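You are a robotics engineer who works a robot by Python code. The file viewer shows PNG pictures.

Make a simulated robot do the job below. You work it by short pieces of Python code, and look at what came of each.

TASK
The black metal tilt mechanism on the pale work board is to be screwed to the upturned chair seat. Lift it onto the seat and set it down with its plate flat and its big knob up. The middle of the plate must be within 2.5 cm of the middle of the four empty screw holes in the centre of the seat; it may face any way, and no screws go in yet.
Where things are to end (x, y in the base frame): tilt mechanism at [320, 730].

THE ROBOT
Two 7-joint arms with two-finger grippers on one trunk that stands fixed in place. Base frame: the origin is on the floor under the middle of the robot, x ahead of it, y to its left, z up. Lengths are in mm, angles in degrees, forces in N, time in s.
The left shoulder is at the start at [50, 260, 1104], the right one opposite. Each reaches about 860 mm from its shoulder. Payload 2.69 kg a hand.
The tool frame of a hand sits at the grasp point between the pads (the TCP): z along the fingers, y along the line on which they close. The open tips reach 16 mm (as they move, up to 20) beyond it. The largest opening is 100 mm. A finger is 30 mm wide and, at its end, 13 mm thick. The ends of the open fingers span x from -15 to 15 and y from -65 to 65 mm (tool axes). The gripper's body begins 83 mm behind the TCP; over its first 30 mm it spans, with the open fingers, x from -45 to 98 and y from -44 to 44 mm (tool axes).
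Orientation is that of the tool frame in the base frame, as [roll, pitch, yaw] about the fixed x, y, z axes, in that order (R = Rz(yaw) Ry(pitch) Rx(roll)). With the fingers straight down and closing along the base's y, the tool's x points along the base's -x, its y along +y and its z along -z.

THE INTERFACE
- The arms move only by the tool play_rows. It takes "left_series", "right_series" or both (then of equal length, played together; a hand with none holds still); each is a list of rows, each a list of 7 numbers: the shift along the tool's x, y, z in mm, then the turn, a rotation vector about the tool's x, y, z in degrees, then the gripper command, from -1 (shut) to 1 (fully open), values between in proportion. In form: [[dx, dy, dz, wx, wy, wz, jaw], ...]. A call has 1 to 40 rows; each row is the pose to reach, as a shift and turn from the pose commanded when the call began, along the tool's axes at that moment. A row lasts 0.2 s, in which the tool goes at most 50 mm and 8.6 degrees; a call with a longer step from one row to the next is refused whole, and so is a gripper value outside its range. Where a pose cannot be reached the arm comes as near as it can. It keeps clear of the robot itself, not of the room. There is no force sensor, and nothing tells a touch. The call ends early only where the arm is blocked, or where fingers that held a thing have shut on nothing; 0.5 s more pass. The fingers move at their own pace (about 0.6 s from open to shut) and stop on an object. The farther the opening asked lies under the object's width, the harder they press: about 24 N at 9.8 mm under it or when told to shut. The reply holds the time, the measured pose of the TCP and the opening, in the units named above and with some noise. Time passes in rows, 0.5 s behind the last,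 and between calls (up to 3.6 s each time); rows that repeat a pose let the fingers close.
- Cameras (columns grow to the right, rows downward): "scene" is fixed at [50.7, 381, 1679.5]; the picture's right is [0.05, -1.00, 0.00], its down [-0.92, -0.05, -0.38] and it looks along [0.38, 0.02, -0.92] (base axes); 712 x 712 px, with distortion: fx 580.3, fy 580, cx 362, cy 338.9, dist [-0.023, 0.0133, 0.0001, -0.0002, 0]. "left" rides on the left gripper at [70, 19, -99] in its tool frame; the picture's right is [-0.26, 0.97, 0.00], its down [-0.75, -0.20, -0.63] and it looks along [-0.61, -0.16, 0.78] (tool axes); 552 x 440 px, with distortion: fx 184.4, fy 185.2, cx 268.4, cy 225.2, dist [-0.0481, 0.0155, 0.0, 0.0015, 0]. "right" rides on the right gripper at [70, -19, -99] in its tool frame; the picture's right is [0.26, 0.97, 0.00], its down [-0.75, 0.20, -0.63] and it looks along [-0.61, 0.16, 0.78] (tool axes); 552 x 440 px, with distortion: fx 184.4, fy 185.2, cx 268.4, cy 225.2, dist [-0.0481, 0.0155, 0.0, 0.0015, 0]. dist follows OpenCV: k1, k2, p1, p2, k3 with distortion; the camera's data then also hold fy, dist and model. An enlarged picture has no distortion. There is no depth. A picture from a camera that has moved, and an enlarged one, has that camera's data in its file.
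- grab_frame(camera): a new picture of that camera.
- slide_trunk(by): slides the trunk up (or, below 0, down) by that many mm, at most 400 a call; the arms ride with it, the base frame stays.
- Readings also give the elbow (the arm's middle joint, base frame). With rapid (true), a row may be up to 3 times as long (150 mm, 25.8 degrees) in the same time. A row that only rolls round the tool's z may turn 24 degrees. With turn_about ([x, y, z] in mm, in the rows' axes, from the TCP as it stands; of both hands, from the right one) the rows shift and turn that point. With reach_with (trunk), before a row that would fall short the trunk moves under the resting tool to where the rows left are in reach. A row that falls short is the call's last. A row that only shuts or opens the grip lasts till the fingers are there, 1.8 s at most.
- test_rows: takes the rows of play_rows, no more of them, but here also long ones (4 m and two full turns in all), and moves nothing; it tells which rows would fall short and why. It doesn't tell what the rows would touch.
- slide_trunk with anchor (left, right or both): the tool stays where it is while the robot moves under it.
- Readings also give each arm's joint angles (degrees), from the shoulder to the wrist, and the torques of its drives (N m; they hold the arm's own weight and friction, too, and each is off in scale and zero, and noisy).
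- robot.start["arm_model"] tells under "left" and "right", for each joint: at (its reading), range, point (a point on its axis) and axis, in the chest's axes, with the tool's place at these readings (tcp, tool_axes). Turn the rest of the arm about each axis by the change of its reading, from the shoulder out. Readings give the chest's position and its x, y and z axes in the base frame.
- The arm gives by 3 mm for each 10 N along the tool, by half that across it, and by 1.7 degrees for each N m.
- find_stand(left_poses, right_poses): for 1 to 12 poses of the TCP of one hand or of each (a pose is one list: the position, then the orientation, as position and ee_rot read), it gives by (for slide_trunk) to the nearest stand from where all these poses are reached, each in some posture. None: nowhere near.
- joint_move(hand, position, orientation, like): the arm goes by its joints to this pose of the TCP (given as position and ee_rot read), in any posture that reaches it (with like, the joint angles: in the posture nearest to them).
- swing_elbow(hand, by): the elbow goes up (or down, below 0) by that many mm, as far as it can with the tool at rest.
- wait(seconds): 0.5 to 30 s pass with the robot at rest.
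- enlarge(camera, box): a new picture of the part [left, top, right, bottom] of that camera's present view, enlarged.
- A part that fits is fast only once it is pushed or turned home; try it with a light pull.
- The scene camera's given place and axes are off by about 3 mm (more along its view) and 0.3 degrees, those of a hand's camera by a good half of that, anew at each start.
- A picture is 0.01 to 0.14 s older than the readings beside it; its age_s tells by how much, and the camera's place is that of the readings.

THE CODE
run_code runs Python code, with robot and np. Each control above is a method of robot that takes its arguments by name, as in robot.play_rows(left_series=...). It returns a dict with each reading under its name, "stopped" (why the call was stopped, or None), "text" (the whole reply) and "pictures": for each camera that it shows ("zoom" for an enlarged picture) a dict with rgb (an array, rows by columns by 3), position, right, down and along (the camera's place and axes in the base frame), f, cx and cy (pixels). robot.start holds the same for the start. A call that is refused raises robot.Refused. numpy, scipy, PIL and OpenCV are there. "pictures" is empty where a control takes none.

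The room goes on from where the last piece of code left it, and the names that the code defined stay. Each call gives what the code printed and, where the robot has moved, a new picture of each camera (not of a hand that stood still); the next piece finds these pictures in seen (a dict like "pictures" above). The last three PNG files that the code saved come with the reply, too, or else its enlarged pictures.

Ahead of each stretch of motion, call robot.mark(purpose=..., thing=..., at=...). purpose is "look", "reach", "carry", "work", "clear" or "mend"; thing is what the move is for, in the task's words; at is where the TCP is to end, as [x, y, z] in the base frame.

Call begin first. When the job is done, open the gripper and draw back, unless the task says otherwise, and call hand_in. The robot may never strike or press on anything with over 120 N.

Request:
begin()

```text
The code runs in /workdir/runs/start0.
t: 0.0
left_position: [323.6, 422.9, 950.8]
left_ee_rot: [-180.0, 0.0, -179.9]
left_gripper_width: 100.0
left_joint angles: [20.3, 101.4, -15.7, 127.7, 101.5, -87.3, 34.0]
left_joint torques: [8.35, 10.36, 6.97, -1.73, 0.04, -0.1, 0.05]
left_elbow: [45.6, 585.6, 1166.4]
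right_position: [304.6, 50.2, 1006.4]
right_ee_rot: [180.0, 0.0, 180.0]
right_gripper_width: 99.9
right_joint angles: [101.1, 3.5, -80.0, 107.8, -76.0, 96.6, -73.9]
right_joint torques: [13.01, 0.53, 7.39, -1.75, -0.12, 0.08, 0.02]
right_elbow: [373.0, -259.2, 1173.5]
trunk travel left (down, up): [-162.0, 161.0]
chest position: [0.8, 0.7, 1102.8]
chest axes: [[1.0, 0.0004, 0.0], [-0.0004, 1.0, 0.0], [0.0, 0.0, 1.0]]
at 0 s; pictures: scene, right, left
```

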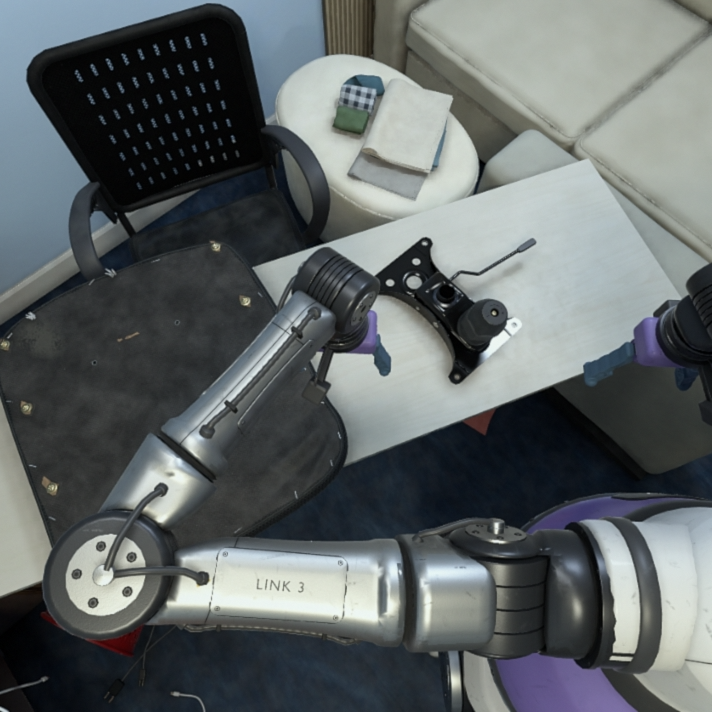

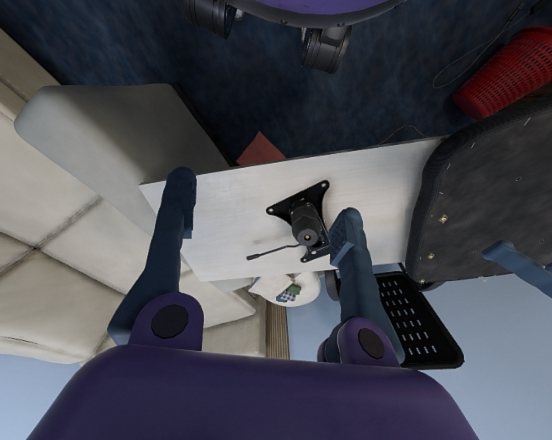

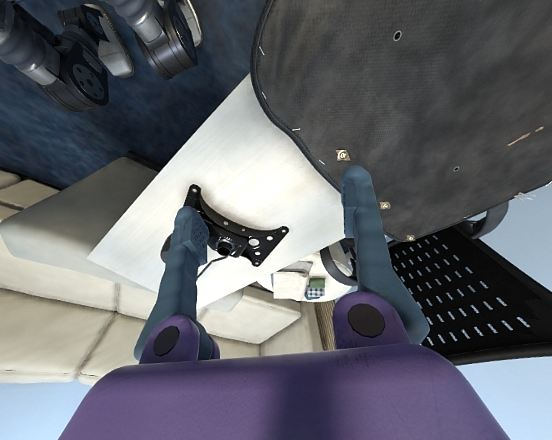

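```python
from PIL import Image
import cv2
S=robot.start
print(S.keys())
for k,p in S['pictures'].items():
    print(k,{a:b for a,b in p.items() if a!='rgb'})
print(S['arm_model'])
z1=robot.enlarge(camera='scene',box=[365,220,545,400])
z2=robot.enlarge(camera='scene',box=[0,220,356,576])
z3=robot.enlarge(camera='right',box=[235,165,355,285])
for z in (z1,z2,z3): print({a:b for a,b in z['pictures']['zoom'].items() if a!='rgb'})
```

```text
dict_keys(['stopped', 'text', 't', 'left_position', 'left_ee_rot', 'left_gripper_width', 'left_joint angles', 'left_joint torques', 'left_elbow', 'right_position', 'right_ee_rot', 'right_gripper_width', 'right_joint angles', 'right_joint torques', 'right_elbow', 'trunk travel left (down, up)', 'chest position', 'chest axes', 'pictures', 'arm_model'])
scene {'position': array([  50.7,  381. , 1679.5]), 'right': array([ 0.0505, -0.9987,  0.    ]), 'down': array([-0.9236, -0.0467, -0.3806]), 'along': array([ 0.3801,  0.0192, -0.9248]), 'f': 580.3, 'cx': 362.0, 'cy': 338.9, 'fy': 580.0, 'dist': array([-0.023 ,  0.0133,  0.0001, -0.0002,  0.    ]), 'model': 'radial', 'age_s': 0.049}
right {'position': array([ 234.2,   32.9, 1105.9]), 'right': array([-2.593e-01,  9.658e-01,  5.000e-04]), 'down': array([0.7509, 0.2012, 0.629 ]), 'along': array([ 0.6073,  0.1635, -0.7774]), 'f': 184.4, 'cx': 268.4, 'cy': 225.2, 'fy': 185.2, 'dist': array([-0.0481,  0.0155,  0.    ,  0.0015,  0.    ]), 'model': 'radial', 'age_s': 0.033}
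left {'position': array([ 254.3,  443.2, 1049.6]), 'right': array([ 2.567e-01,  9.665e-01, -6.000e-04]), 'down': array([ 0.7506, -0.199 ,  0.6301]), 'along': array([ 0.6089, -0.1622, -0.7765]), 'f': 184.4, 'cx': 268.4, 'cy': 225.2, 'fy': 185.2, 'dist': array([-0.0481,  0.0155,  0.    ,  0.0015,  0.    ]), 'model': 'radial', 'age_s': 0.038}
{'left': {'at': [20.27, 101.42, -15.71, 127.74, 101.45, -87.29, 34.0], 'range': [[-66.0, 170.0], [-23.0, 147.0], [-147.0, 147.0], [2.0, 144.0], [-164.0, 164.0], [-115.0, 115.0], [-172.0, 172.0]], 'point': [[50.0, 191.4, 0.0], [50.0, 260.0, 0.0], [43.2, 357.0, 18.4], [47.3, 584.5, 63.0], [143.2, 543.6, 62.1], [323.6, 422.3, 52.0], [323.6, 422.3, -3.0]], 'axis': [[0.0, -1.0, 0.0], [0.9381, 0.0, 0.3464], [0.0686, -0.9802, -0.1857], [0.0729, 0.1905, -0.979], [-0.8288, 0.5576, 0.0468], [-0.5582, -0.8297, -0.0002], [-0.0005, 0.0001, 1.0]], 'slides': [False, False, False, False, False, False, False], 'tcp': [323.7, 422.3, -153.0], 'tool_axes': [[-1.0, -0.0011, -0.0005], [-0.0011, 1.0, -0.0001], [0.0005, -0.0001, -1.0]]}, 'right': {'at': [101.15, 3.47, -79.96, 107.82, -76.05, 96.59, -73.87], 'range': [[-66.0, 170.0], [-23.0, 147.0], [-147.0, 147.0], [2.0, 144.0], [-164.0, 164.0], [-115.0, 115.0], [-172.0, 172.0]], 'point': [[50.0, -191.4, 0.0], [50.0, -260.0, 0.0], [147.0, -266.0, 19.1], [373.7, -260.3, 67.3], [364.2, -157.8, 83.9], [304.1, 49.9, 108.8], [304.1, 49.9, 53.8]], 'axis': [[0.0, -1.0, 0.0], [0.1933, 0.0, -0.9811], [0.9793, -0.0606, 0.1929], [-0.2007, -0.174, 0.9641], [-0.2762, 0.9542, 0.1147], [-0.9606, -0.278, 0.0], [0.0, 0.0, -1.0]], 'slides': [False, False, False, False, False, False, False], 'tcp': [304.1, 49.9, -96.2], 'tool_axes': [[-1.0, -0.0001, 0.0], [-0.0001, 1.0, 0.0], [0.0, 0.0, -1.0]]}}
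{'position': array([  50.7,  381. , 1679.5]), 'right': array([ 0.0505, -0.9987,  0.    ]), 'down': array([-0.9236, -0.0467, -0.3806]), 'along': array([ 0.3801,  0.0192, -0.9248]), 'f': 2287.1, 'cx': -11.9, 'cy': 470.3, 'age_s': 0.049}
{'position': array([  50.7,  381. , 1679.5]), 'right': array([ 0.0505, -0.9987,  0.    ]), 'down': array([-0.9236, -0.0467, -0.3806]), 'along': array([ 0.3801,  0.0192, -0.9248]), 'f': 1150.6, 'cx': 723.8, 'cy': 237.6, 'age_s': 0.049}
{'position': array([ 234.2,   32.9, 1105.9]), 'right': array([-2.593e-01,  9.658e-01,  5.000e-04]), 'down': array([0.7509, 0.2012, 0.629 ]), 'along': array([ 0.6073,  0.1635, -0.7774]), 'f': 674.8, 'cx': 177.1, 'cy': 222.1, 'age_s': 0.033}
at 0 s; pictures: 002_zoom.png, 003_zoom.png, 004_zoom.png
```

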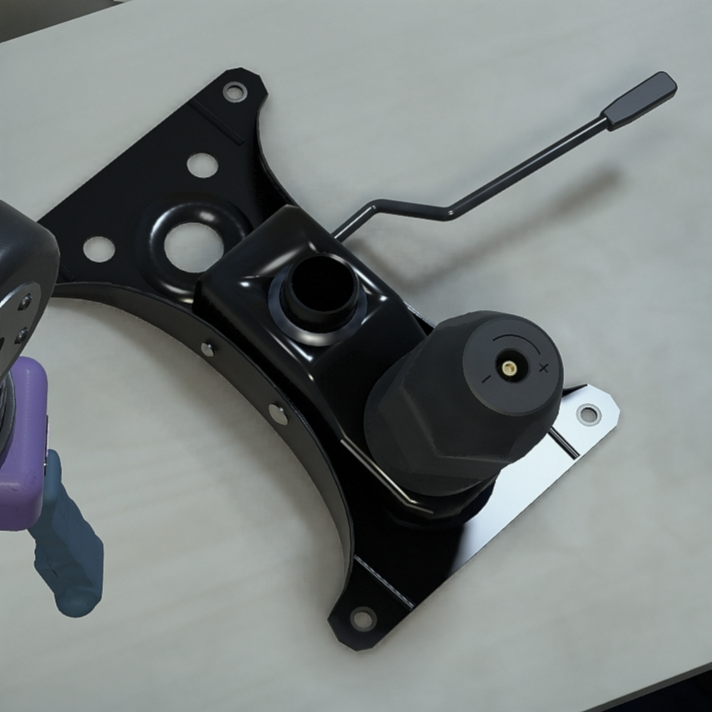

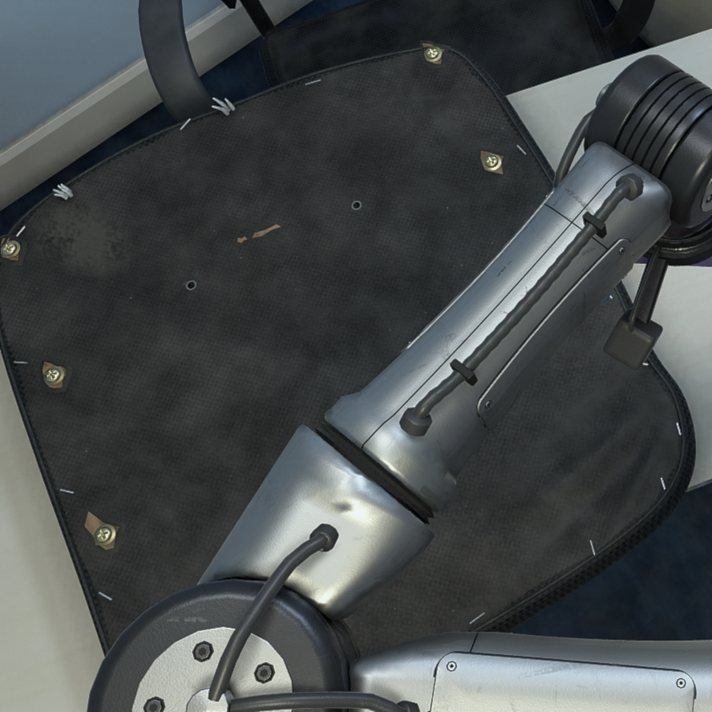

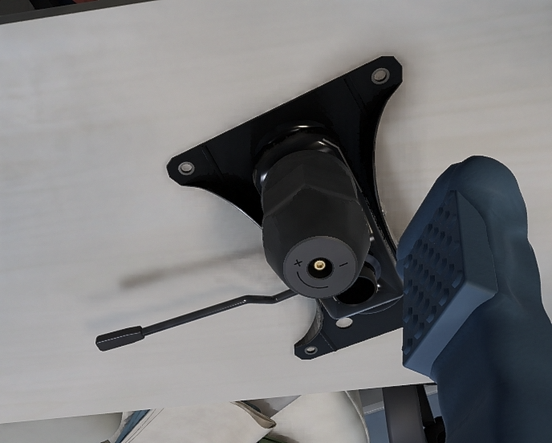

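```python
z4=robot.enlarge(camera='left',box=[170,165,310,285])
z5=robot.enlarge(camera='left',box=[310,0,552,250])
z6=robot.enlarge(camera='right',box=[400,100,552,300])
for z in (z4,z5,z6): print({a:b for a,b in z['pictures']['zoom'].items() if a!='rgb'}, z['pictures']['zoom']['rgb'].shape)
```

```text
{'position': array([ 254.3,  443.2, 1049.6]), 'right': array([ 2.567e-01,  9.665e-01, -6.000e-04]), 'down': array([ 0.7506, -0.199 ,  0.6301]), 'along': array([ 0.6089, -0.1622, -0.7765]), 'f': 671.1, 'cx': 382.4, 'cy': 222.1, 'age_s': 0.038} (443, 552, 3)
{'position': array([ 254.3,  443.2, 1049.6]), 'right': array([ 2.567e-01,  9.665e-01, -6.000e-04]), 'down': array([ 0.7506, -0.199 ,  0.6301]), 'along': array([ 0.6089, -0.1622, -0.7765]), 'f': 316.5, 'cx': 53.2, 'cy': 399.3, 'age_s': 0.038} (443, 552, 3)
{'position': array([ 234.2,   32.9, 1105.9]), 'right': array([-2.593e-01,  9.658e-01,  5.000e-04]), 'down': array([0.7509, 0.2012, 0.629 ]), 'along': array([ 0.6073,  0.1635, -0.7774]), 'f': 396.7, 'cx': -73.0, 'cy': 276.9, 'age_s': 0.033} (443, 552, 3)
at 0 s; pictures: 005_zoom.png, 006_zoom.png, 007_zoom.png
```

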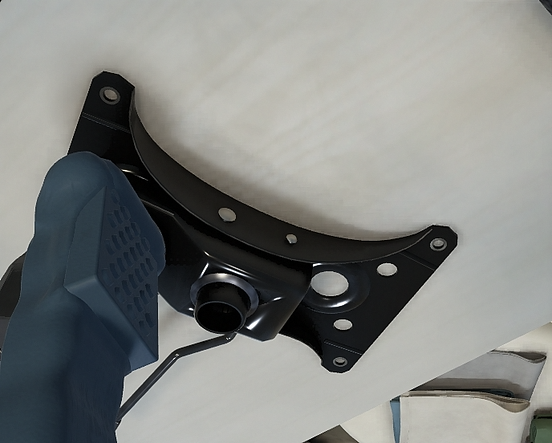

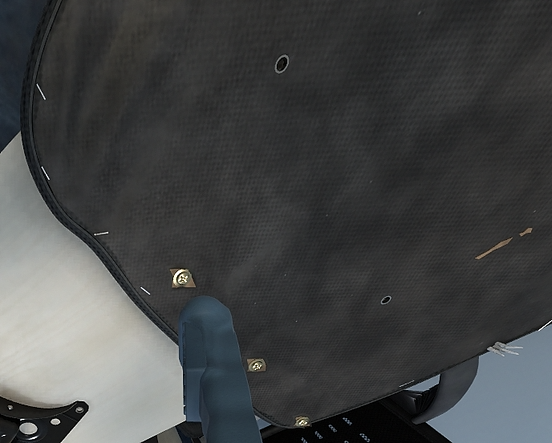

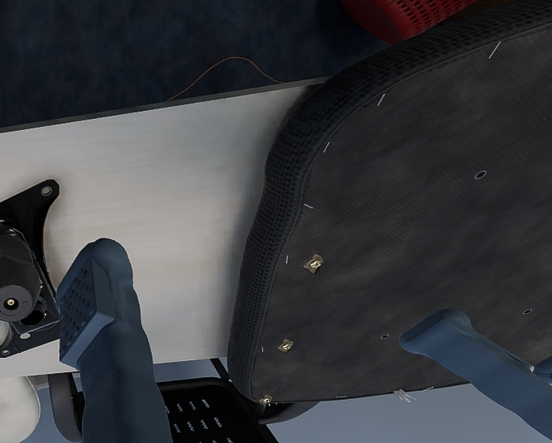

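```python
def P(z): return z['pictures']['zoom']
def ray(p,uv):
    u,v=uv
    if 'dist' in p:
        K=np.array([[p['f'],0,p['cx']],[0,p.get('fy',p['f']),p['cy']],[0,0,1.]])
        x,y=cv2.undistortPoints(np.array([[[u,v]]],float),K,np.array(p['dist']))[0,0]
    else:
        x=(u-p['cx'])/p['f']; y=(v-p['cy'])/p['f']
    d=np.array(p['along'])+x*np.array(p['right'])+y*np.array(p['down'])
    return np.array(p['position'],float),d/np.linalg.norm(d)
def tri(*obs):
    A=np.zeros((3,3));b=np.zeros(3);rs=[]
    for p,uv in obs:
        o,d=ray(p,uv);M=np.eye(3)-np.outer(d,d);A+=M;b+=M@o;rs.append((o,M))
    X=np.linalg.solve(A,b)
    return X.round(1),[round(float(np.linalg.norm(M@(X-o))),1) for o,M in rs]
def onz(p,uv,z):
    o,d=ray(p,uv);return (o+d*(z-o[2])/d[2]).round(1)
def proj(p,X):
    v=np.array(X,float)-p['position'];z=v@p['along'];x=v@p['right']/z;y=v@p['down']/z
    if 'dist' in p:
        k1,k2,p1,p2,k3=p['dist'];r=x*x+y*y;s=1+k1*r+k2*r*r+k3*r**3
        x,y=x*s+2*p1*x*y+p2*(r+2*x*x),y*s+p1*(r+2*y*y)+2*p2*x*y
    return np.array([p['cx']+p['f']*x,p['cy']+p.get('fy',p['f'])*y])
a,b,c,d,e,f=[P(z) for z in (z1,z2,z3,z4,z5,z6)]
print('hole near', tri((a,(363,619)),(c,(380,75)),(d,(109,95))))
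print('hole right', tri((a,(588,414)),(c,(186,168))))
print('hole far', tri((a,(235,92)),(c,(311,350)),(d,(340,361))))
print('knob top', tri((a,(510,368)),(c,(319,265))))
print('tube top', tri((a,(324,284)),(d,(219,315))))
print('big hole', tri((a,(193,247)),(d,(329,283))))
print('small hole', tri((a,(99,249)),(d,(387,269))))
print('small hole', tri((a,(202,165)),(d,(343,325)),(c,(344,323))))
print('rivet', tri((a,(278,414)),(d,(227,214))),tri((a,(208,348)),(d,(291,238))))
print('seat hole A', tri((b,(356.5,205)),(e,(386,300)),(f,(384.5,337))))
print('seat hole B', tri((b,(190.5,285)),(f,(527,311))))
print('seat hole C', tri((e,(282,64)),(f,(480,175))))
print('screw', tri((b,(491,161)),(e,(257,366)),(f,(286,345))))
print('screw', tri((b,(433,54)),(e,(302,422)),(f,(265,400))))
print('screw', tri((e,(182,278)),(f,(314,264))))
```

```text
hole near (array([403.5, 225.6, 674.7]), [5.2, 2.9, 2.4])
hole right (array([508. , 115.9, 682.3]), [4.0, 4.0])
hole far (array([681.9, 288.4, 678.7]), [5.4, 4.1, 3.5])
knob top (array([466.4, 182.7, 815.6]), [3.6, 3.6])
tube top (array([537.4, 254. , 745.7]), [3.7, 3.7])
big hole (array([586.2, 309.8, 683. ]), [3.4, 3.4])
small hole (array([580.3, 356.4, 686.8]), [3.6, 3.6])
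small hole (array([639.6, 304.1, 677.9]), [5.8, 3.4, 4.2])
rivet (array([494. , 268.8, 696.2]), [3.9, 3.9]) (array([526.2, 302.4, 695.6]), [3.6, 3.6])
seat hole A (array([455.3, 729.4, 742.9]), [4.4, 1.7, 3.6])
seat hole B (array([372.2, 860.8, 740.5]), [3.2, 3.2])
seat hole C (array([254.5, 604.2, 738.3]), [0.4, 0.4])
screw (array([504. , 615.4, 743.3]), [3.9, 2.8, 2.5])
screw (array([613.1, 683.5, 744.8]), [4.8, 2.1, 4.8])
screw (array([384.6, 536.8, 740. ]), [0.9, 0.9])
at 0 s; pictures: none, as the robot has not moved
```

```python
def bright(z,name,g=0.5,scale=1):
    im=P(z)['rgb'].astype(float)/255
    im=(im**g*255).astype(np.uint8)
    if scale!=1: im=cv2.resize(im,None,fx=scale,fy=scale,interpolation=cv2.INTER_CUBIC)
    Image.fromarray(im).save(name)
z7=robot.enlarge(camera='scene',box=[400,255,518,373])
z8=robot.enlarge(camera='left',box=[190,205,270,275])
z9=robot.enlarge(camera='right',box=[270,195,350,270])
bright(z7,'a.png',0.5,1.5);bright(z8,'b.png',0.5,2);bright(z9,'c.png',0.5,2)
```

```text
at 0 s; pictures: a.png, b.png, c.png
```

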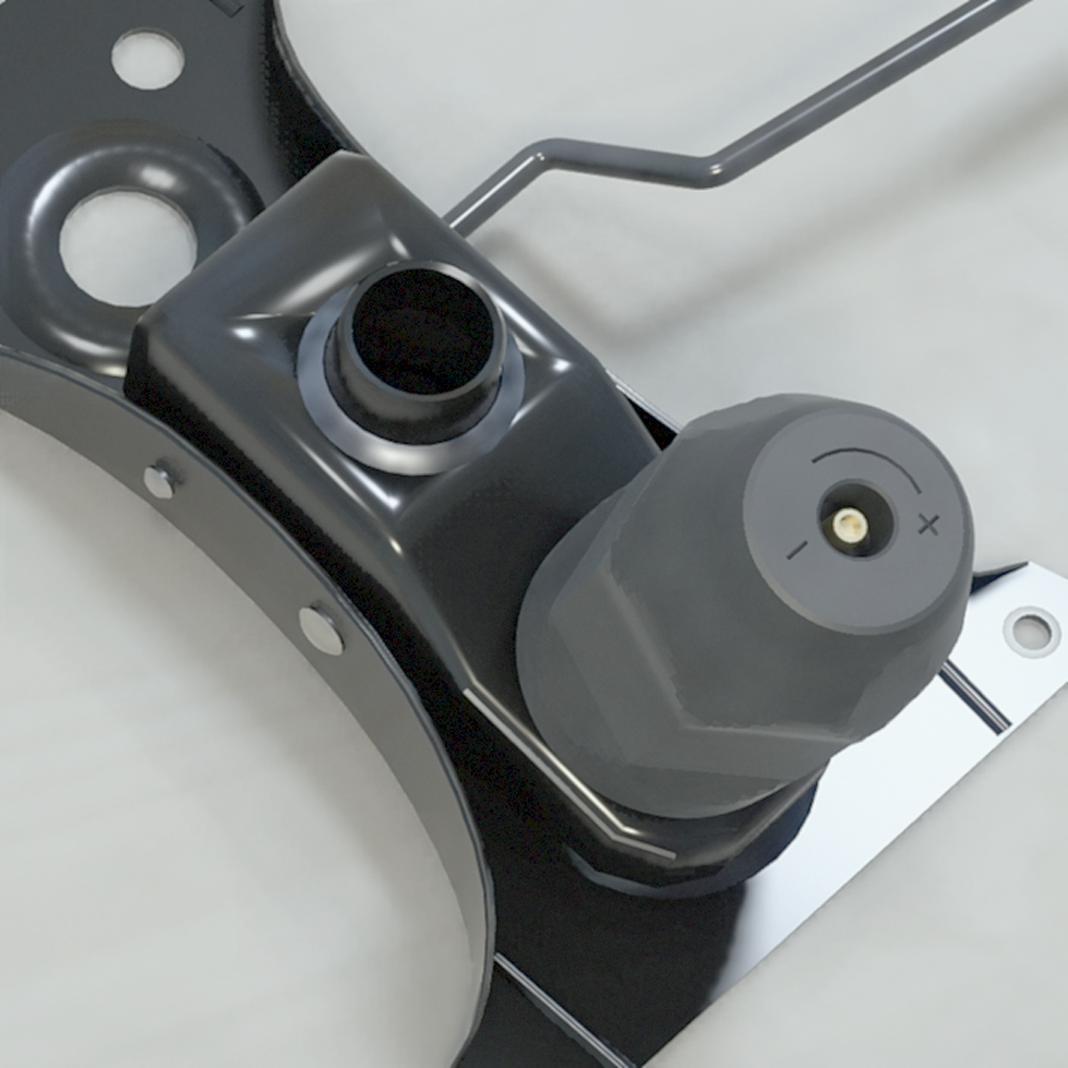

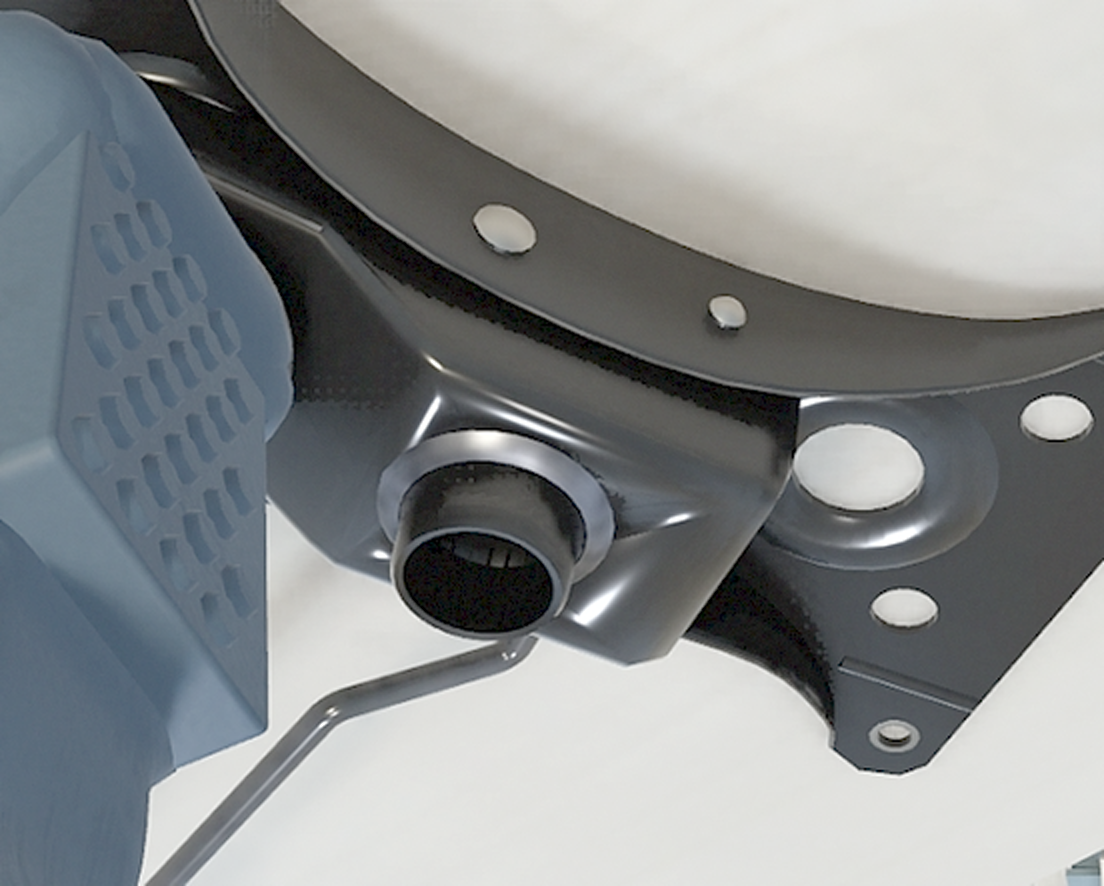

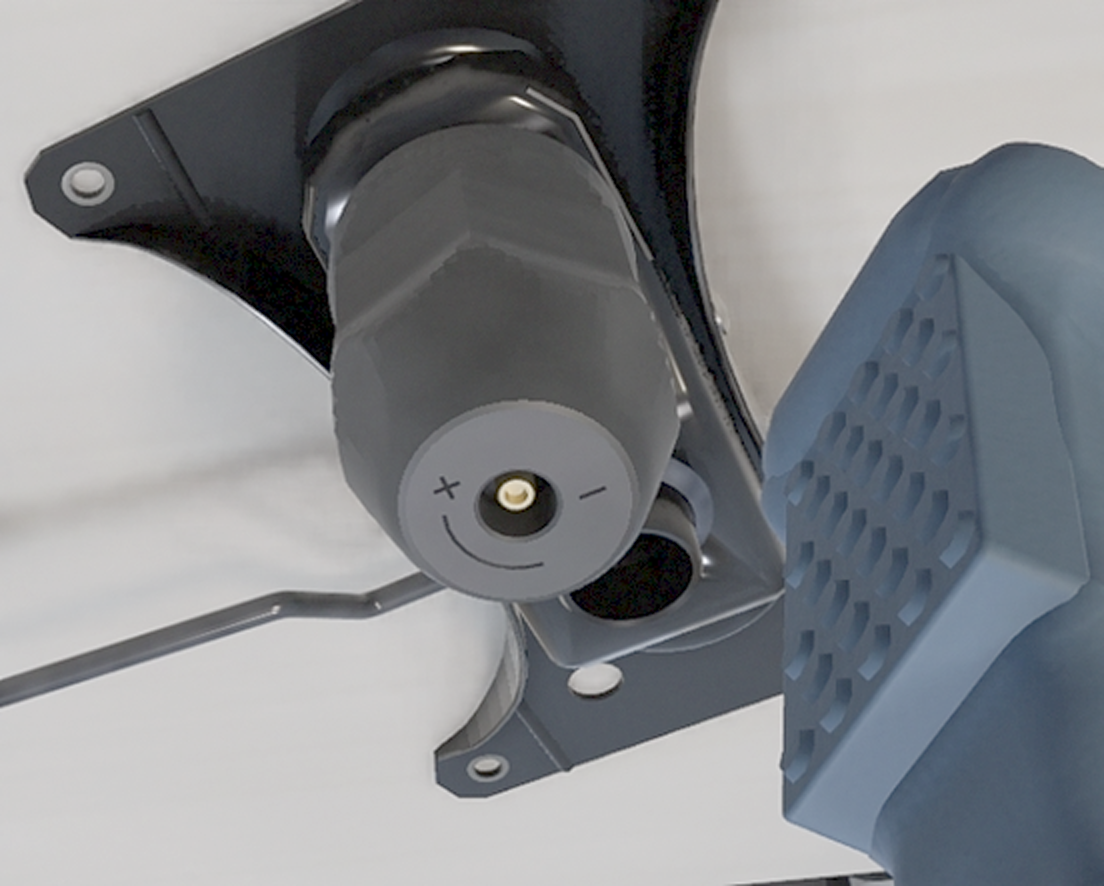

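```python
from scipy.optimize import least_squares
from scipy.spatial.transform import Rotation as Rot, Slerp
g,h,i_=P(z7),P(z8),P(z9)
def sc(u,v,s): return ((u+.5)/s-.5,(v+.5)/s-.5)
G=lambda u,v:('s',g,sc(u,v,1.5)); H=lambda u,v:('l',h,sc(u,v,2)); I=lambda u,v:('r',i_,sc(u,v,2))
sp,lp,rp=[S['pictures'][k] for k in ('scene','left','right')]
obs={
'near':[('s',a,(363,619)),('r',c,(380,75)),('l',d,(109,95))],
'right':[G(1032,632),I(88,183)],
'far':[('s',a,(235,92)),I(488,768),H(894,735)],
'knobplus':[G(928,524),I(447,487)],
'knobminus':[G(797,550),I(593,493)],
'brass':[G(850,524),I(516,493)],
'tube':[G(421,331),H(478,584)],
'small1':[('s',a,(99,249)),H(1057,418)],
'small2':[G(148,59),H(905,609),I(595,681)],
'riv1':[G(321,631),H(504,227)],
'riv2':[G(158,482),H(727,312)],
'lev1':[G(545,152),H(515,655),I(375,607)],
'lev2':[G(712,174),H(335,705),I(280,603)],
'hc1':[G(342,150),H(665,655)],
'hc2':[G(363,153),H(630,665)],
'hside':[G(467,692),H(322,229),I(651,258)],
'A':[('s',b,(356.5,205)),('l',e,(386,300)),('r',f,(384.5,337))],
'B':[('s',b,(190.5,285)),('r',f,(527,311))],
'C':[('l',e,(282,64)),('r',f,(480,175))],
's1':[('s',b,(491,161)),('l',e,(257,366)),('r',f,(286,345))],
's2':[('s',b,(433,54)),('l',e,(302,422)),('r',f,(265,400))],
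's3':[('l',e,(182,278)),('r',f,(314,264))],
'bcorner':[('l',lp,(87,258)),('r',rp,(139,185))],
'bcorner2':[('s',sp,(589,159)),('r',rp,(201,281))],
}
def adj(p,x):
    q=dict(p);R=Rot.from_rotvec(np.radians(x[3:6])).as_matrix()
    q['position']=p['position']+x[:3]
    for k in('right','down','along'):q[k]=R@p[k]
    return q
names=list(obs);ci={'s':0,'l':6,'r':12}
x0=np.r_[np.zeros(18),np.concatenate([tri(*[(p,uv) for _,p,uv in obs[n]])[0] for n in names])]
def res(x):
    r=list(x[:18]/np.array([3,3,5,.3,.3,.3]+[1.8]*3+[.2]*3+[1.8]*3+[.2]*3))
    for j,n in enumerate(names):
        X=x[18+3*j:21+3*j]
        for cam,p,uv in obs[n]:
            r+=list((proj(adj(p,x[ci[cam]:ci[cam]+6]),X)-uv)/(3 if n[:2] in('le','hc','hs') else 1))
    return np.array(r)
sol=least_squares(res,x0,loss='soft_l1');x=sol.x
print(x[:18].reshape(3,6).round(2),sol.cost)
pts={n:x[18+3*j:21+3*j] for j,n in enumerate(names)}
cal={k:x[v:v+6] for k,v in ci.items()}
zpl=np.mean([pts[k][2] for k in('near','right','far')])
pts['left']=onz(adj(d,cal['l']),(438,244),zpl)
C0=np.mean([pts[k] for k in('near','right','far','left')],0)
u=(pts['far']+pts['left']-pts['near']-pts['right']);u[2]=0;u/=np.linalg.norm(u);v=np.array([-u[1],u[0],0])
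def loc(X): return np.array([(X-C0)@u,(X-C0)@v,X[2]]).round(1)
print(C0,np.degrees(np.arctan2(u[1],u[0])))
for n in pts: print(n,pts[n].round(1),loc(pts[n]))
```

```text
[[ 0.06 -0.46  2.76  0.09 -0.32  0.1 ]
 [-0.26 -0.27  0.13 -0.07 -0.04 -0.08]
 [ 0.24  0.44 -0.45 -0.02  0.15  0.01]] 5.341502445087046
[546.55088607 257.25272927 675.73709924] 44.96503505221275
near [405.3 225.9 675.7] [-122.1   77.6  675.7]
right [515.4 116.4 675.2] [-121.6  -77.6  675.2]
far [687.2 288.6 676.3] [121.7 -77.2 676.3]
knobplus [472.4 170.6 813.4] [-113.7   -9.   813.4]
knobminus [464.7 195.3 816.1] [-101.7   14.   816.1]
brass [472.7 184.4 811.1] [-1.038e+02  7.000e-01  8.111e+02]
tube [542.4 254.2 746.7] [ -5.1   0.8 746.7]
small1 [593.3 355.3 675.6] [102.3  36.3 675.6]
small2 [644.3 304.5 675.5] [102.5 -35.6 675.5]
riv1 [499.2 268.  694.3] [-26.   41.1 694.3]
riv2 [532.6 302.  692.3] [ 21.7  41.5 692.3]
lev1 [612.5 221.6 697.9] [ 21.4 -71.8 697.9]
lev2 [598.2 189.3 717.3] [-11.4 -84.6 717.3]
hc1 [598.3 267.  720. ] [ 43.5 -29.7 720. ]
hc2 [593.6 263.  726.6] [ 37.3 -29.1 726.6]
hside [482.  239.9 706.1] [-57.9  33.3 706.1]
A [459.5 734.1 739.2] [275.3 398.9 739.2]
B [375.7 866.  738.4] [309.3 551.4 738.4]
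C [254.3 603.6 738.2] [ 38.  451.6 738.2]
s1 [508.7 618.6 740.3] [228.6 282.4 740.3]
s2 [619.5 688.5 740.4] [356.3 253.6 740.4]
s3 [384.1 535.9 739.9] [ 82.  311.9 739.9]
bcorner [ 530.3 -239.5  671.4] [-362.5 -340.   671.4]
bcorner2 [922.4 -67.2 672.3] [  36.7 -495.1  672.3]
left [578.3 398.1 675.7] [122.   77.2 675.7]
at 0 s; pictures: none, as the robot has not moved
```

```python
def onplane(p,uv,n,X0):
    o,dd=ray(p,uv);return o+dd*((X0-o)@n)/(dd@n)
hc=adj(h,cal['l']);gc=adj(g,cal['s']);ic=adj(i_,cal['r'])
print('flange bottom (left cam, z=673)')
for uv in [(330,58),(400,105),(500,163),(600,215),(700,257),(800,291),(900,313)]: print(loc(onz(hc,sc(*uv,2),673)))
print('flange bottom (scene, z=673)')
for uv in [(0,410),(100,468),(200,547),(300,645),(400,765),(450,860)]: print(loc(onz(gc,sc(*uv,1.5),673)))
print('flange top v=39')
for uv in [(430,272),(520,322),(600,352),(680,378)]: print(loc(onplane(hc,sc(*uv,2),v,C0+39*v)))
for uv in [(190,448),(250,500),(310,562),(370,628)]: print(loc(onplane(gc,sc(*uv,1.5),v,C0+39*v)))
print('housing edge v=32')
for uv in [(322,232),(380,305),(430,360),(550,402),(680,455),(765,483)]: print(loc(onplane(hc,sc(*uv,2),v,C0+32*v)))
for uv in [(467,692),(430,615),(397,548),(280,440),(150,330)]: print(loc(onplane(gc,sc(*uv,1.5),v,C0+32*v)))
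print('housing far edge v=-32')
for uv in [(660,452),(590,355),(470,240)]: print(loc(onplane(gc,sc(*uv,1.5),v,C0-32*v)))
def Rm(r): return Rot.from_euler('xyz',r,degrees=True).as_matrix()
Rl=Rm(S['left_ee_rot']);pl=np.array(S['left_position'])
print('pad')
for uv in [(90,132),(52,440),(268,730),(266,440),(200,230)]:
    print((Rl.T@(onplane(h,sc(*uv,2),Rl[:,1],pl-50*Rl[:,1])-pl)).round(1))
Rr=Rm(S['right_ee_rot']);pr=np.array(S['right_position'])
for uv in [(950,255),(980,540),(785,820),(790,480),(860,360)]:
    print((Rr.T@(onplane(i_,sc(*uv,2),Rr[:,1],pr+50*Rr[:,1])-pr)).round(1))
z10=robot.enlarge(camera='scene',box=[572,270,712,410])
z11=robot.enlarge(camera='left',box=[120,160,440,400])
bright(z10,'a.png',0.7);bright(z11,'b.png',0.7,2)
```

```text
flange bottom (left cam, z=673)
[-68.5  45.9 673. ]
[-52.6  42.  673. ]
[-30.   38.5 673. ]
[ -7.1  36.3 673. ]
[ 15.5  36.4 673. ]
[ 37.8  38.6 673. ]
[ 59.2  43.9 673. ]
flange bottom (scene, z=673)
[ 62.3  47.1 673. ]
[ 37.9  40.8 673. ]
[ 10.3  37.8 673. ]
[-20.1  38.1 673. ]
[-53.6  41.9 673. ]
[-75.6  49.3 673. ]
flange top v=39
[-36.6  39.  712.4]
[-17.8  39.  715.9]
[ -1.4  39.  715.2]
[ 15.2  39.  713.4]
[ 17.3  39.  711.7]
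[ -0.   39.  713.8]
[-17.7  39.  712.1]
[-35.6  39.  708.8]
housing edge v=32
[-57.1  32.  705.6]
[-42.6  32.  718.4]
[-30.8  32.  727.3]
[ -7.   32.  725.9]
[ 20.1  32.  726.3]
[ 38.2  32.  724.7]
[-57.5  32.  702.9]
[-44.   32.  718.6]
[-32.2  32.  731.8]
[  0.9  32.  730.6]
[ 38.1  32.  725.5]
housing far edge v=-32
[-48.2 -32.  712.2]
[-25.7 -32.  723.2]
[  9.1 -32.  724.7]
pad
[ 10. -50.   5.]
[  2.9 -50.  -12.4]
[-21.1 -50.  -12.3]
[-12.2 -50.    2.9]
[ -0.4 -50.    8.9]
[13.6 50.  -1. ]
[  6.6  50.  -17. ]
[-16.1  50.  -17.9]
[-5.2 50.   0.2]
[ 4.2 50.   0.8]
at 0 s; pictures: a.png, b.png
```

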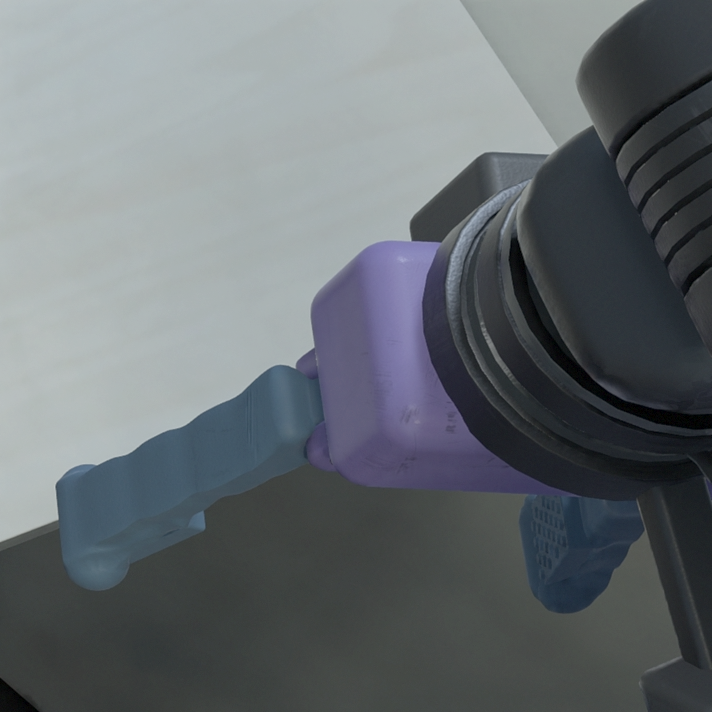

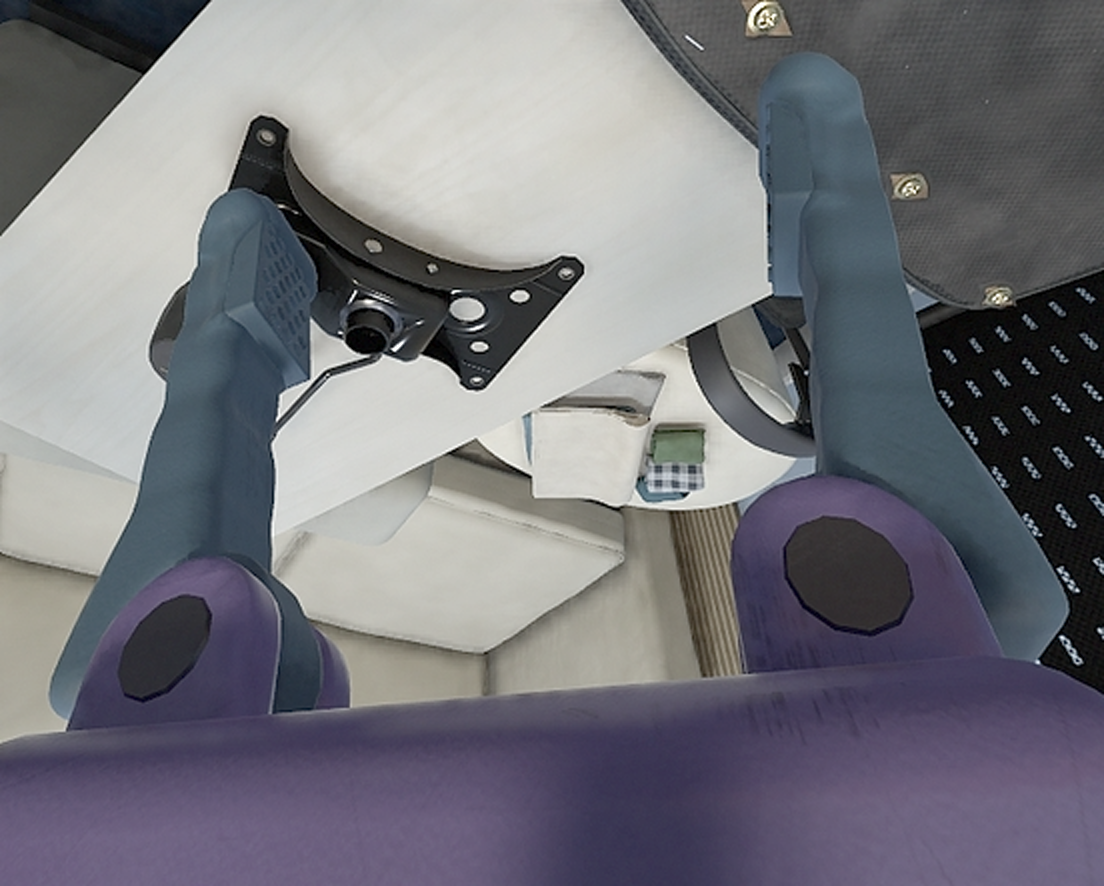

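```python
def toolR(head,tilt):
    hd=np.radians(head);t=np.radians(tilt)
    uu=np.array([np.cos(hd),np.sin(hd),0]);up=np.array([0,0,1.])
    z=-np.cos(t)*up-np.sin(t)*uu; x=np.cos(t)*uu-np.sin(t)*up
    return np.c_[x,np.cross(z,x),z]
def eul(R): return Rot.from_matrix(R).as_euler('xyz',degrees=True).round(2).tolist()
cmd=[pl.copy(),Rl.copy()]
def mkrows(poses,base=None):
    p0,R0=base or cmd
    return [[*map(float,R0.T@(p-p0)),*map(float,Rot.from_matrix(R0.T@R).as_rotvec(degrees=True)),float(j)] for p,R,j in poses]
def steps(poses):
    q=[(cmd[0],cmd[1],0)]+poses
    return max(np.linalg.norm(q[k+1][0]-q[k][0]) for k in range(len(poses))),max(np.degrees(Rot.from_matrix(q[k][1].T@q[k+1][1]).magnitude()) for k in range(len(poses)))
def play(poses,**kw):
    r=robot.play_rows(left_series=mkrows(poses),**kw)
    cmd[0],cmd[1]=poses[-1][0].copy(),poses[-1][1].copy()
    print(r['text']);return r
def ease(t): return t*t*(3-2*t)
def bez(Ps,t):
    Ps=[np.array(p,float) for p in Ps]
    while len(Ps)>1: Ps=[p*(1-t)+q*t for p,q in zip(Ps,Ps[1:])]
    return Ps[0]
Rg=toolR(45,10)
pg=C0-23*u;pg[2]=702
pre=pg-90*Rg[:,2]
N=28;sl=Slerp([0,1],Rot.from_matrix([Rl,Rg]))
app=[]
for k in range(1,N+1):
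    t=ease(k/N)
    app.append((bez([pl,pl*0.5+0.5*np.r_[pre[:2],950],pg-230*Rg[:,2],pre],t),sl(ease(min(1,k/25))).as_matrix(),1))
print(steps(app))
for p,R,j in app[::2]: print(loc(p),loc(p+65*R[:,1]+16*R[:,2]),loc(p-65*R[:,1]+16*R[:,2]))
print(robot.test_rows(left_series=mkrows(app+[(pg,Rg,1)]))['text'])
AB=pts['B']-pts['A'];AB[2]=0;AB/=np.linalg.norm(AB);mid=(pts['A']+pts['B'])/2
Dh=pts['C']-2*((pts['C']-mid)@AB)*AB
T=(pts['A']+pts['B']+pts['C']+Dh)/4;print(T,Dh,np.degrees(np.arctan2(-AB[0],AB[1])))
for hd in (32.4,45,60):
    uu=np.array([np.cos(np.radians(hd)),np.sin(np.radians(hd)),0]);pt=T-23*uu;pt[2]=768
    print(hd,robot.test_rows(left_series=mkrows(app+[(pg,Rg,1),(pg+[0,0,130],Rg,1),(pt+[0,0,60],toolR(hd,10),1),(pt,toolR(hd,10),1)]))['text'])
```

```text
(np.float64(19.33008667638141), np.float64(8.112477997513345))
[-40.5 273.2 950.8] [  5.9 318.8 934.7] [-86.9 227.6 934.9]
[-39.  261.6 950.7] [ 10.9 303.  934.2] [-89.  219.9 935.2]
[-36.  240.1 950.2] [ 19.4 273.4 932.9] [-91.8 206.2 935.5]
[-31.4 210.9 948.7] [ 29.5 231.9 930.5] [-93.1 188.8 934.9]
[-25.5 176.4 945.3] [ 38.5 181.6 926.3] [-90.8 169.7 932.4]
[-18.7 139.4 939.1] [ 44.1 126.9 919.5] [-83.6 150.1 926.8]
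[-11.8 103.  929. ] [ 44.8  73.1 909.3] [-71.4 131.  916.9]
[ -5.9  70.  914.4] [ 40.1  25.3 895.1] [-55.7 112.9 901.9]
[ -1.7  42.7 895.1] [ 31.  -12.7 876.6] [-39.   96.7 882. ]
[1.000e-01 2.250e+01 8.721e+02] [ 19.4 -39.2 854.5] [-24.2  83.2 858.1]
[-4.000e-01  9.600e+00  8.471e+02] [  7.4 -54.8 830.5] [-13.6  73.5 832.2]
[ -2.6   2.9 823.1] [ -2.5 -62.1 807.1] [ -8.1  67.7 807.6]
[-5.200e+00  4.000e-01  8.035e+02] [ -8.  -64.6 787.8] [ -8.1  65.4 787.8]
[ -7.1   0.  792.2] [ -9.8 -65.  776.4] [ -9.9  65.  776.4]
every row is in reach
[314.95469228 734.85456327 738.48871432] [170.35741236 735.79547143 738.17575813] 32.41168270136643
32.4 left hand would fall short: row 31, 32 (row 31: joint 7 at its end (1 is at the shoulder); short by 5.0 mm and 0.0 degrees; another posture of the arm reaches the last pose; with reach_with the robot looks for a place from which the rows are in reach)
45 every row is in reach
60 every row is in reach
at 0 s; pictures: scene
```

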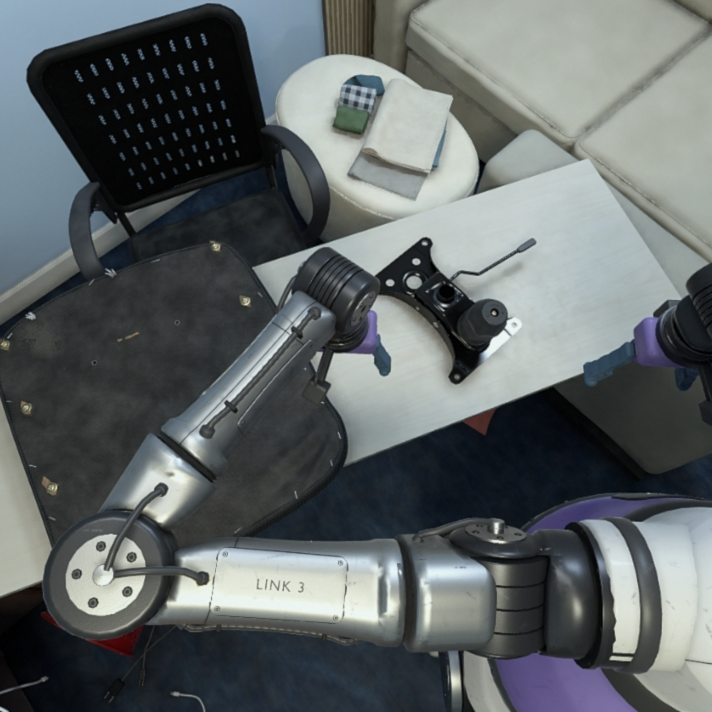

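```python
robot.mark(purpose='reach',thing='tilt mechanism',at=pg.round(0).tolist())
r1=play(app)
```

```text
t: 5.9
left_position: [541.2, 250.8, 790.2]
left_ee_rot: [-179.7, 10.0, 45.3]
left_gripper_width: 100.0
left_joint angles: [62.1, 37.4, -64.1, 78.4, 76.8, -94.9, -98.6]
left_joint torques: [24.73, 1.92, 7.4, 3.65, 0.15, -0.06, -0.01]
left_elbow: [294.5, 445.4, 983.2]
right_position: [304.6, 50.2, 1006.4]
right_ee_rot: [180.0, 0.0, 180.0]
right_gripper_width: 99.9
right_joint angles: [101.2, 3.5, -79.9, 107.8, -76.0, 96.6, -73.9]
right_joint torques: [13.4, 0.89, 7.4, -1.55, -0.05, 0.06, -0.03]
right_elbow: [373.0, -259.2, 1173.5]
left joints allow a turn about the tool's z of: [70.0, -280.0]
trunk travel left (down, up): [-162.0, 161.0]
chest position: [0.8, 0.7, 1102.5]
chest axes: [[1.0, 0.0, 0.0], [0.0, 1.0, 0.0], [0.0, 0.0, 1.0]]
at 6 s; pictures: scene, left
```

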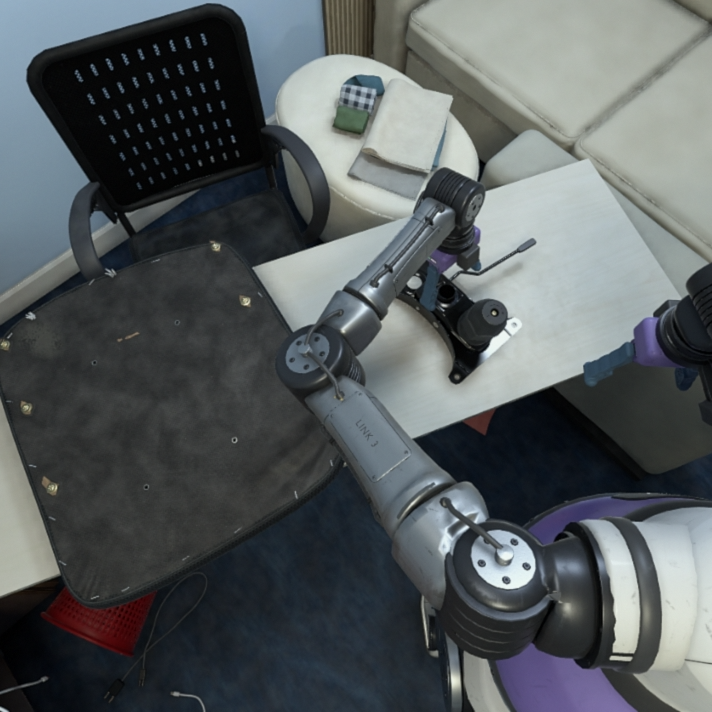

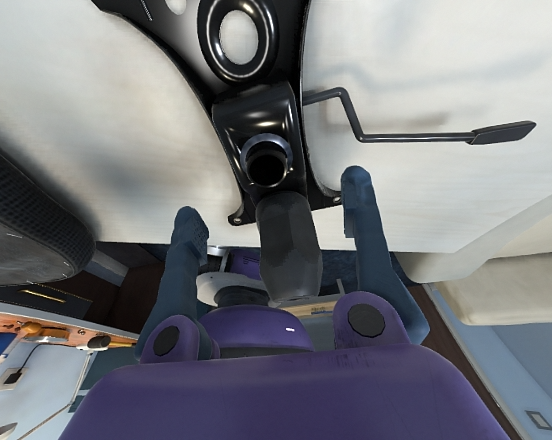

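```python
L1=seen['left'];S1=seen['scene']
za=robot.enlarge(camera='left',box=[170,60,400,310]);zb=robot.enlarge(camera='scene',box=[60,300,270,510])
pa=P(za);im=cv2.resize(((pa['rgb']/255)**.6*255).astype(np.uint8),None,fx=2,fy=2,interpolation=cv2.INTER_CUBIC)
def W(a_,b_,z_): X=C0+a_*u+b_*v;X[2]=z_;return X
def dot(im,p,X,col,s=2): q=(proj(p,X)+.5)*s-.5;cv2.circle(im,(int(q[0]),int(q[1])),4,col,-1)
for n in('tube','near','right','lev1','lev2','hc1','hc2'): dot(im,pa,pts[n],(255,0,0))
for a_ in(-38,-8):
    for b_ in(-65,-44,44,65): dot(im,pa,W(a_,b_,712),(0,200,0))
Image.fromarray(im).save('a.png');bright(zb,'b.png',.7)
for uv in [(177.5,322.5),(94,363),(234.5,440),(146,487)]: print(onz(adj(S1,cal['s']),uv,738.5))
tq0=np.mean([robot.grab_frame(camera='left').get('left_joint torques',r1['left_joint torques']) for _ in range(5)],0);print(tq0)
```

```text
[459.6 733.6 738.5]
[375.3 866.  738.5]
[253.8 602.6 738.5]
[170.5 733.9 738.5]
[ 2.473e+01  1.920e+00  7.400e+00  3.650e+00  1.500e-01 -6.000e-02
 -1.000e-02]
at 6 s; pictures: a.png, b.png
```

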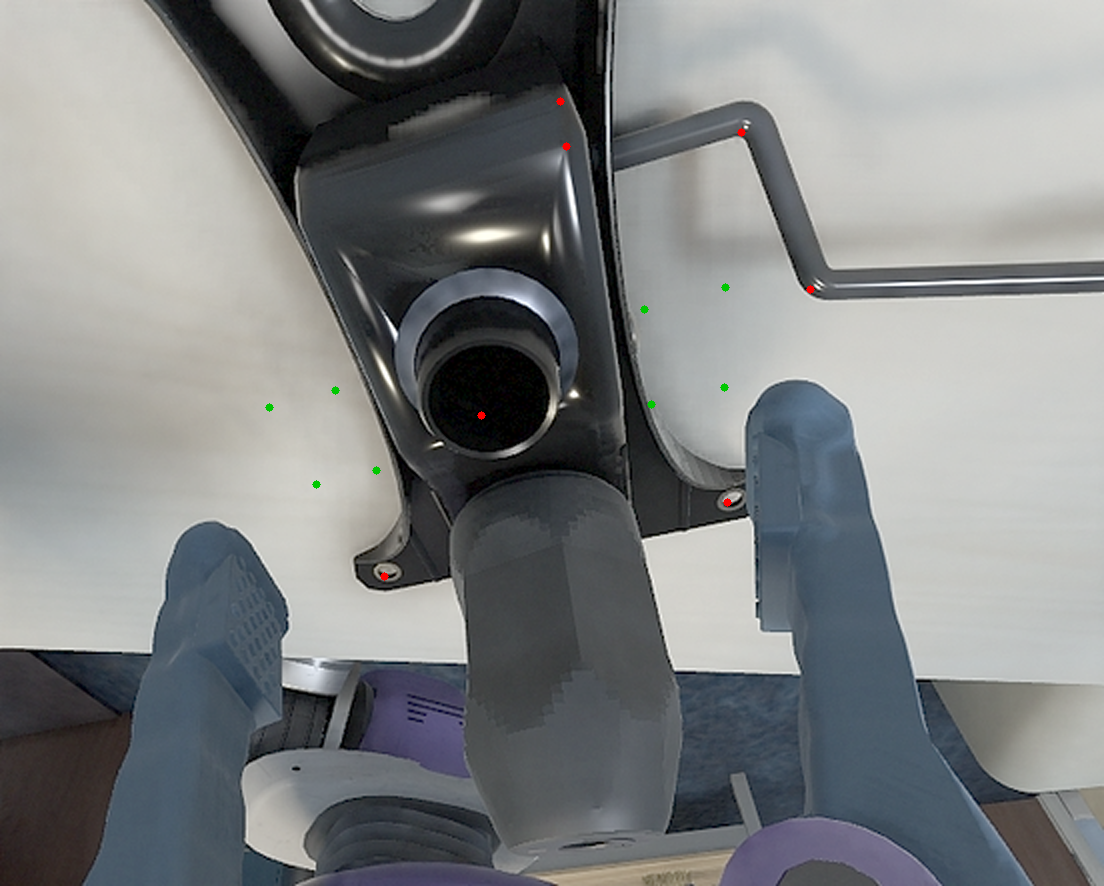

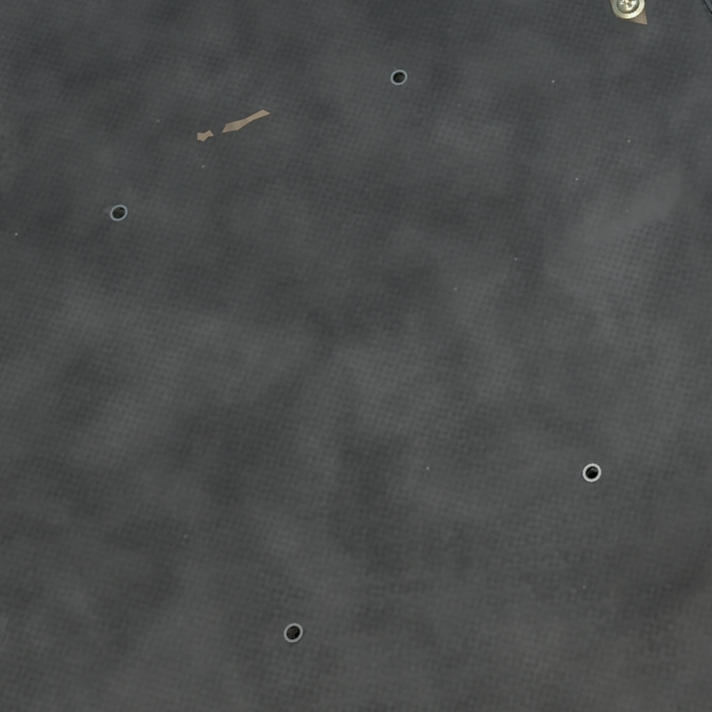

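```python
pg=W(-23,-1,702)
robot.mark(purpose='reach',thing='tilt mechanism',at=pg.round(0).tolist())
p0=cmd[0].copy()
ps=[(p0+(pg-p0)*ease(k/9),Rg,1) for k in range(1,10)]+[(pg,Rg,1),(pg,Rg,-1)]
r2=play(ps)
```

```text
t: 9.1
left_position: [529.9, 239.5, 701.1]
left_ee_rot: [179.9, 10.1, 44.9]
left_gripper_width: 84.4
left_joint angles: [55.6, 34.6, -68.0, 73.7, 73.2, -84.9, -101.1]
left_joint torques: [22.86, 3.42, 6.16, 3.91, 0.2, -1.03, 0.02]
left_elbow: [285.0, 432.9, 949.5]
right_position: [304.8, 50.1, 1006.3]
right_ee_rot: [180.0, 0.0, 180.0]
right_gripper_width: 99.9
right_joint angles: [101.2, 3.4, -79.9, 107.8, -76.0, 96.6, -73.9]
right_joint torques: [13.04, 0.96, 7.06, -1.66, -0.06, 0.09, -0.01]
right_elbow: [373.0, -259.2, 1173.5]
left joints allow a turn about the tool's z of: [70.0, -310.0]
trunk travel left (down, up): [-162.0, 161.0]
chest position: [0.4, 0.0, 1103.3]
chest axes: [[1.0, 0.0, -0.0003], [0.0, 1.0, 0.0002], [0.0003, -0.0002, 1.0]]
at 9 s; pictures: scene, left
```

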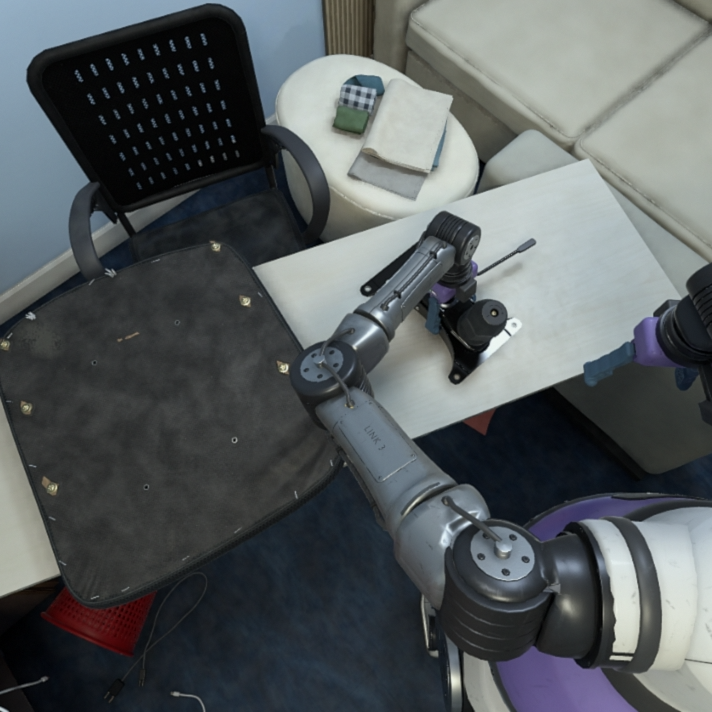

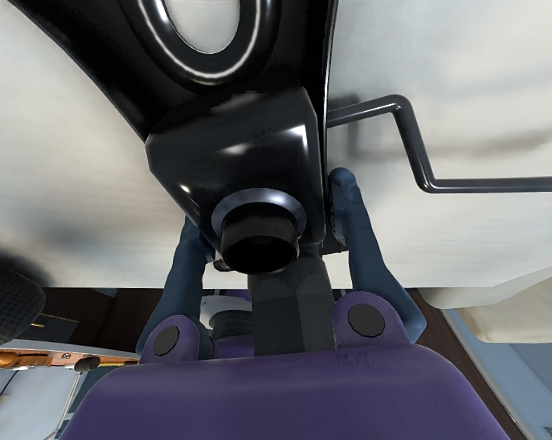

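```python
L2=seen['left'];S2=seen['scene']
za=robot.enlarge(camera='left',box=[280,150,400,270]);zb=robot.enlarge(camera='scene',box=[400,260,530,390])
bright(za,'a.png',.55,2);bright(zb,'b.png',.55)
```

```text
at 9 s; pictures: a.png, b.png
```

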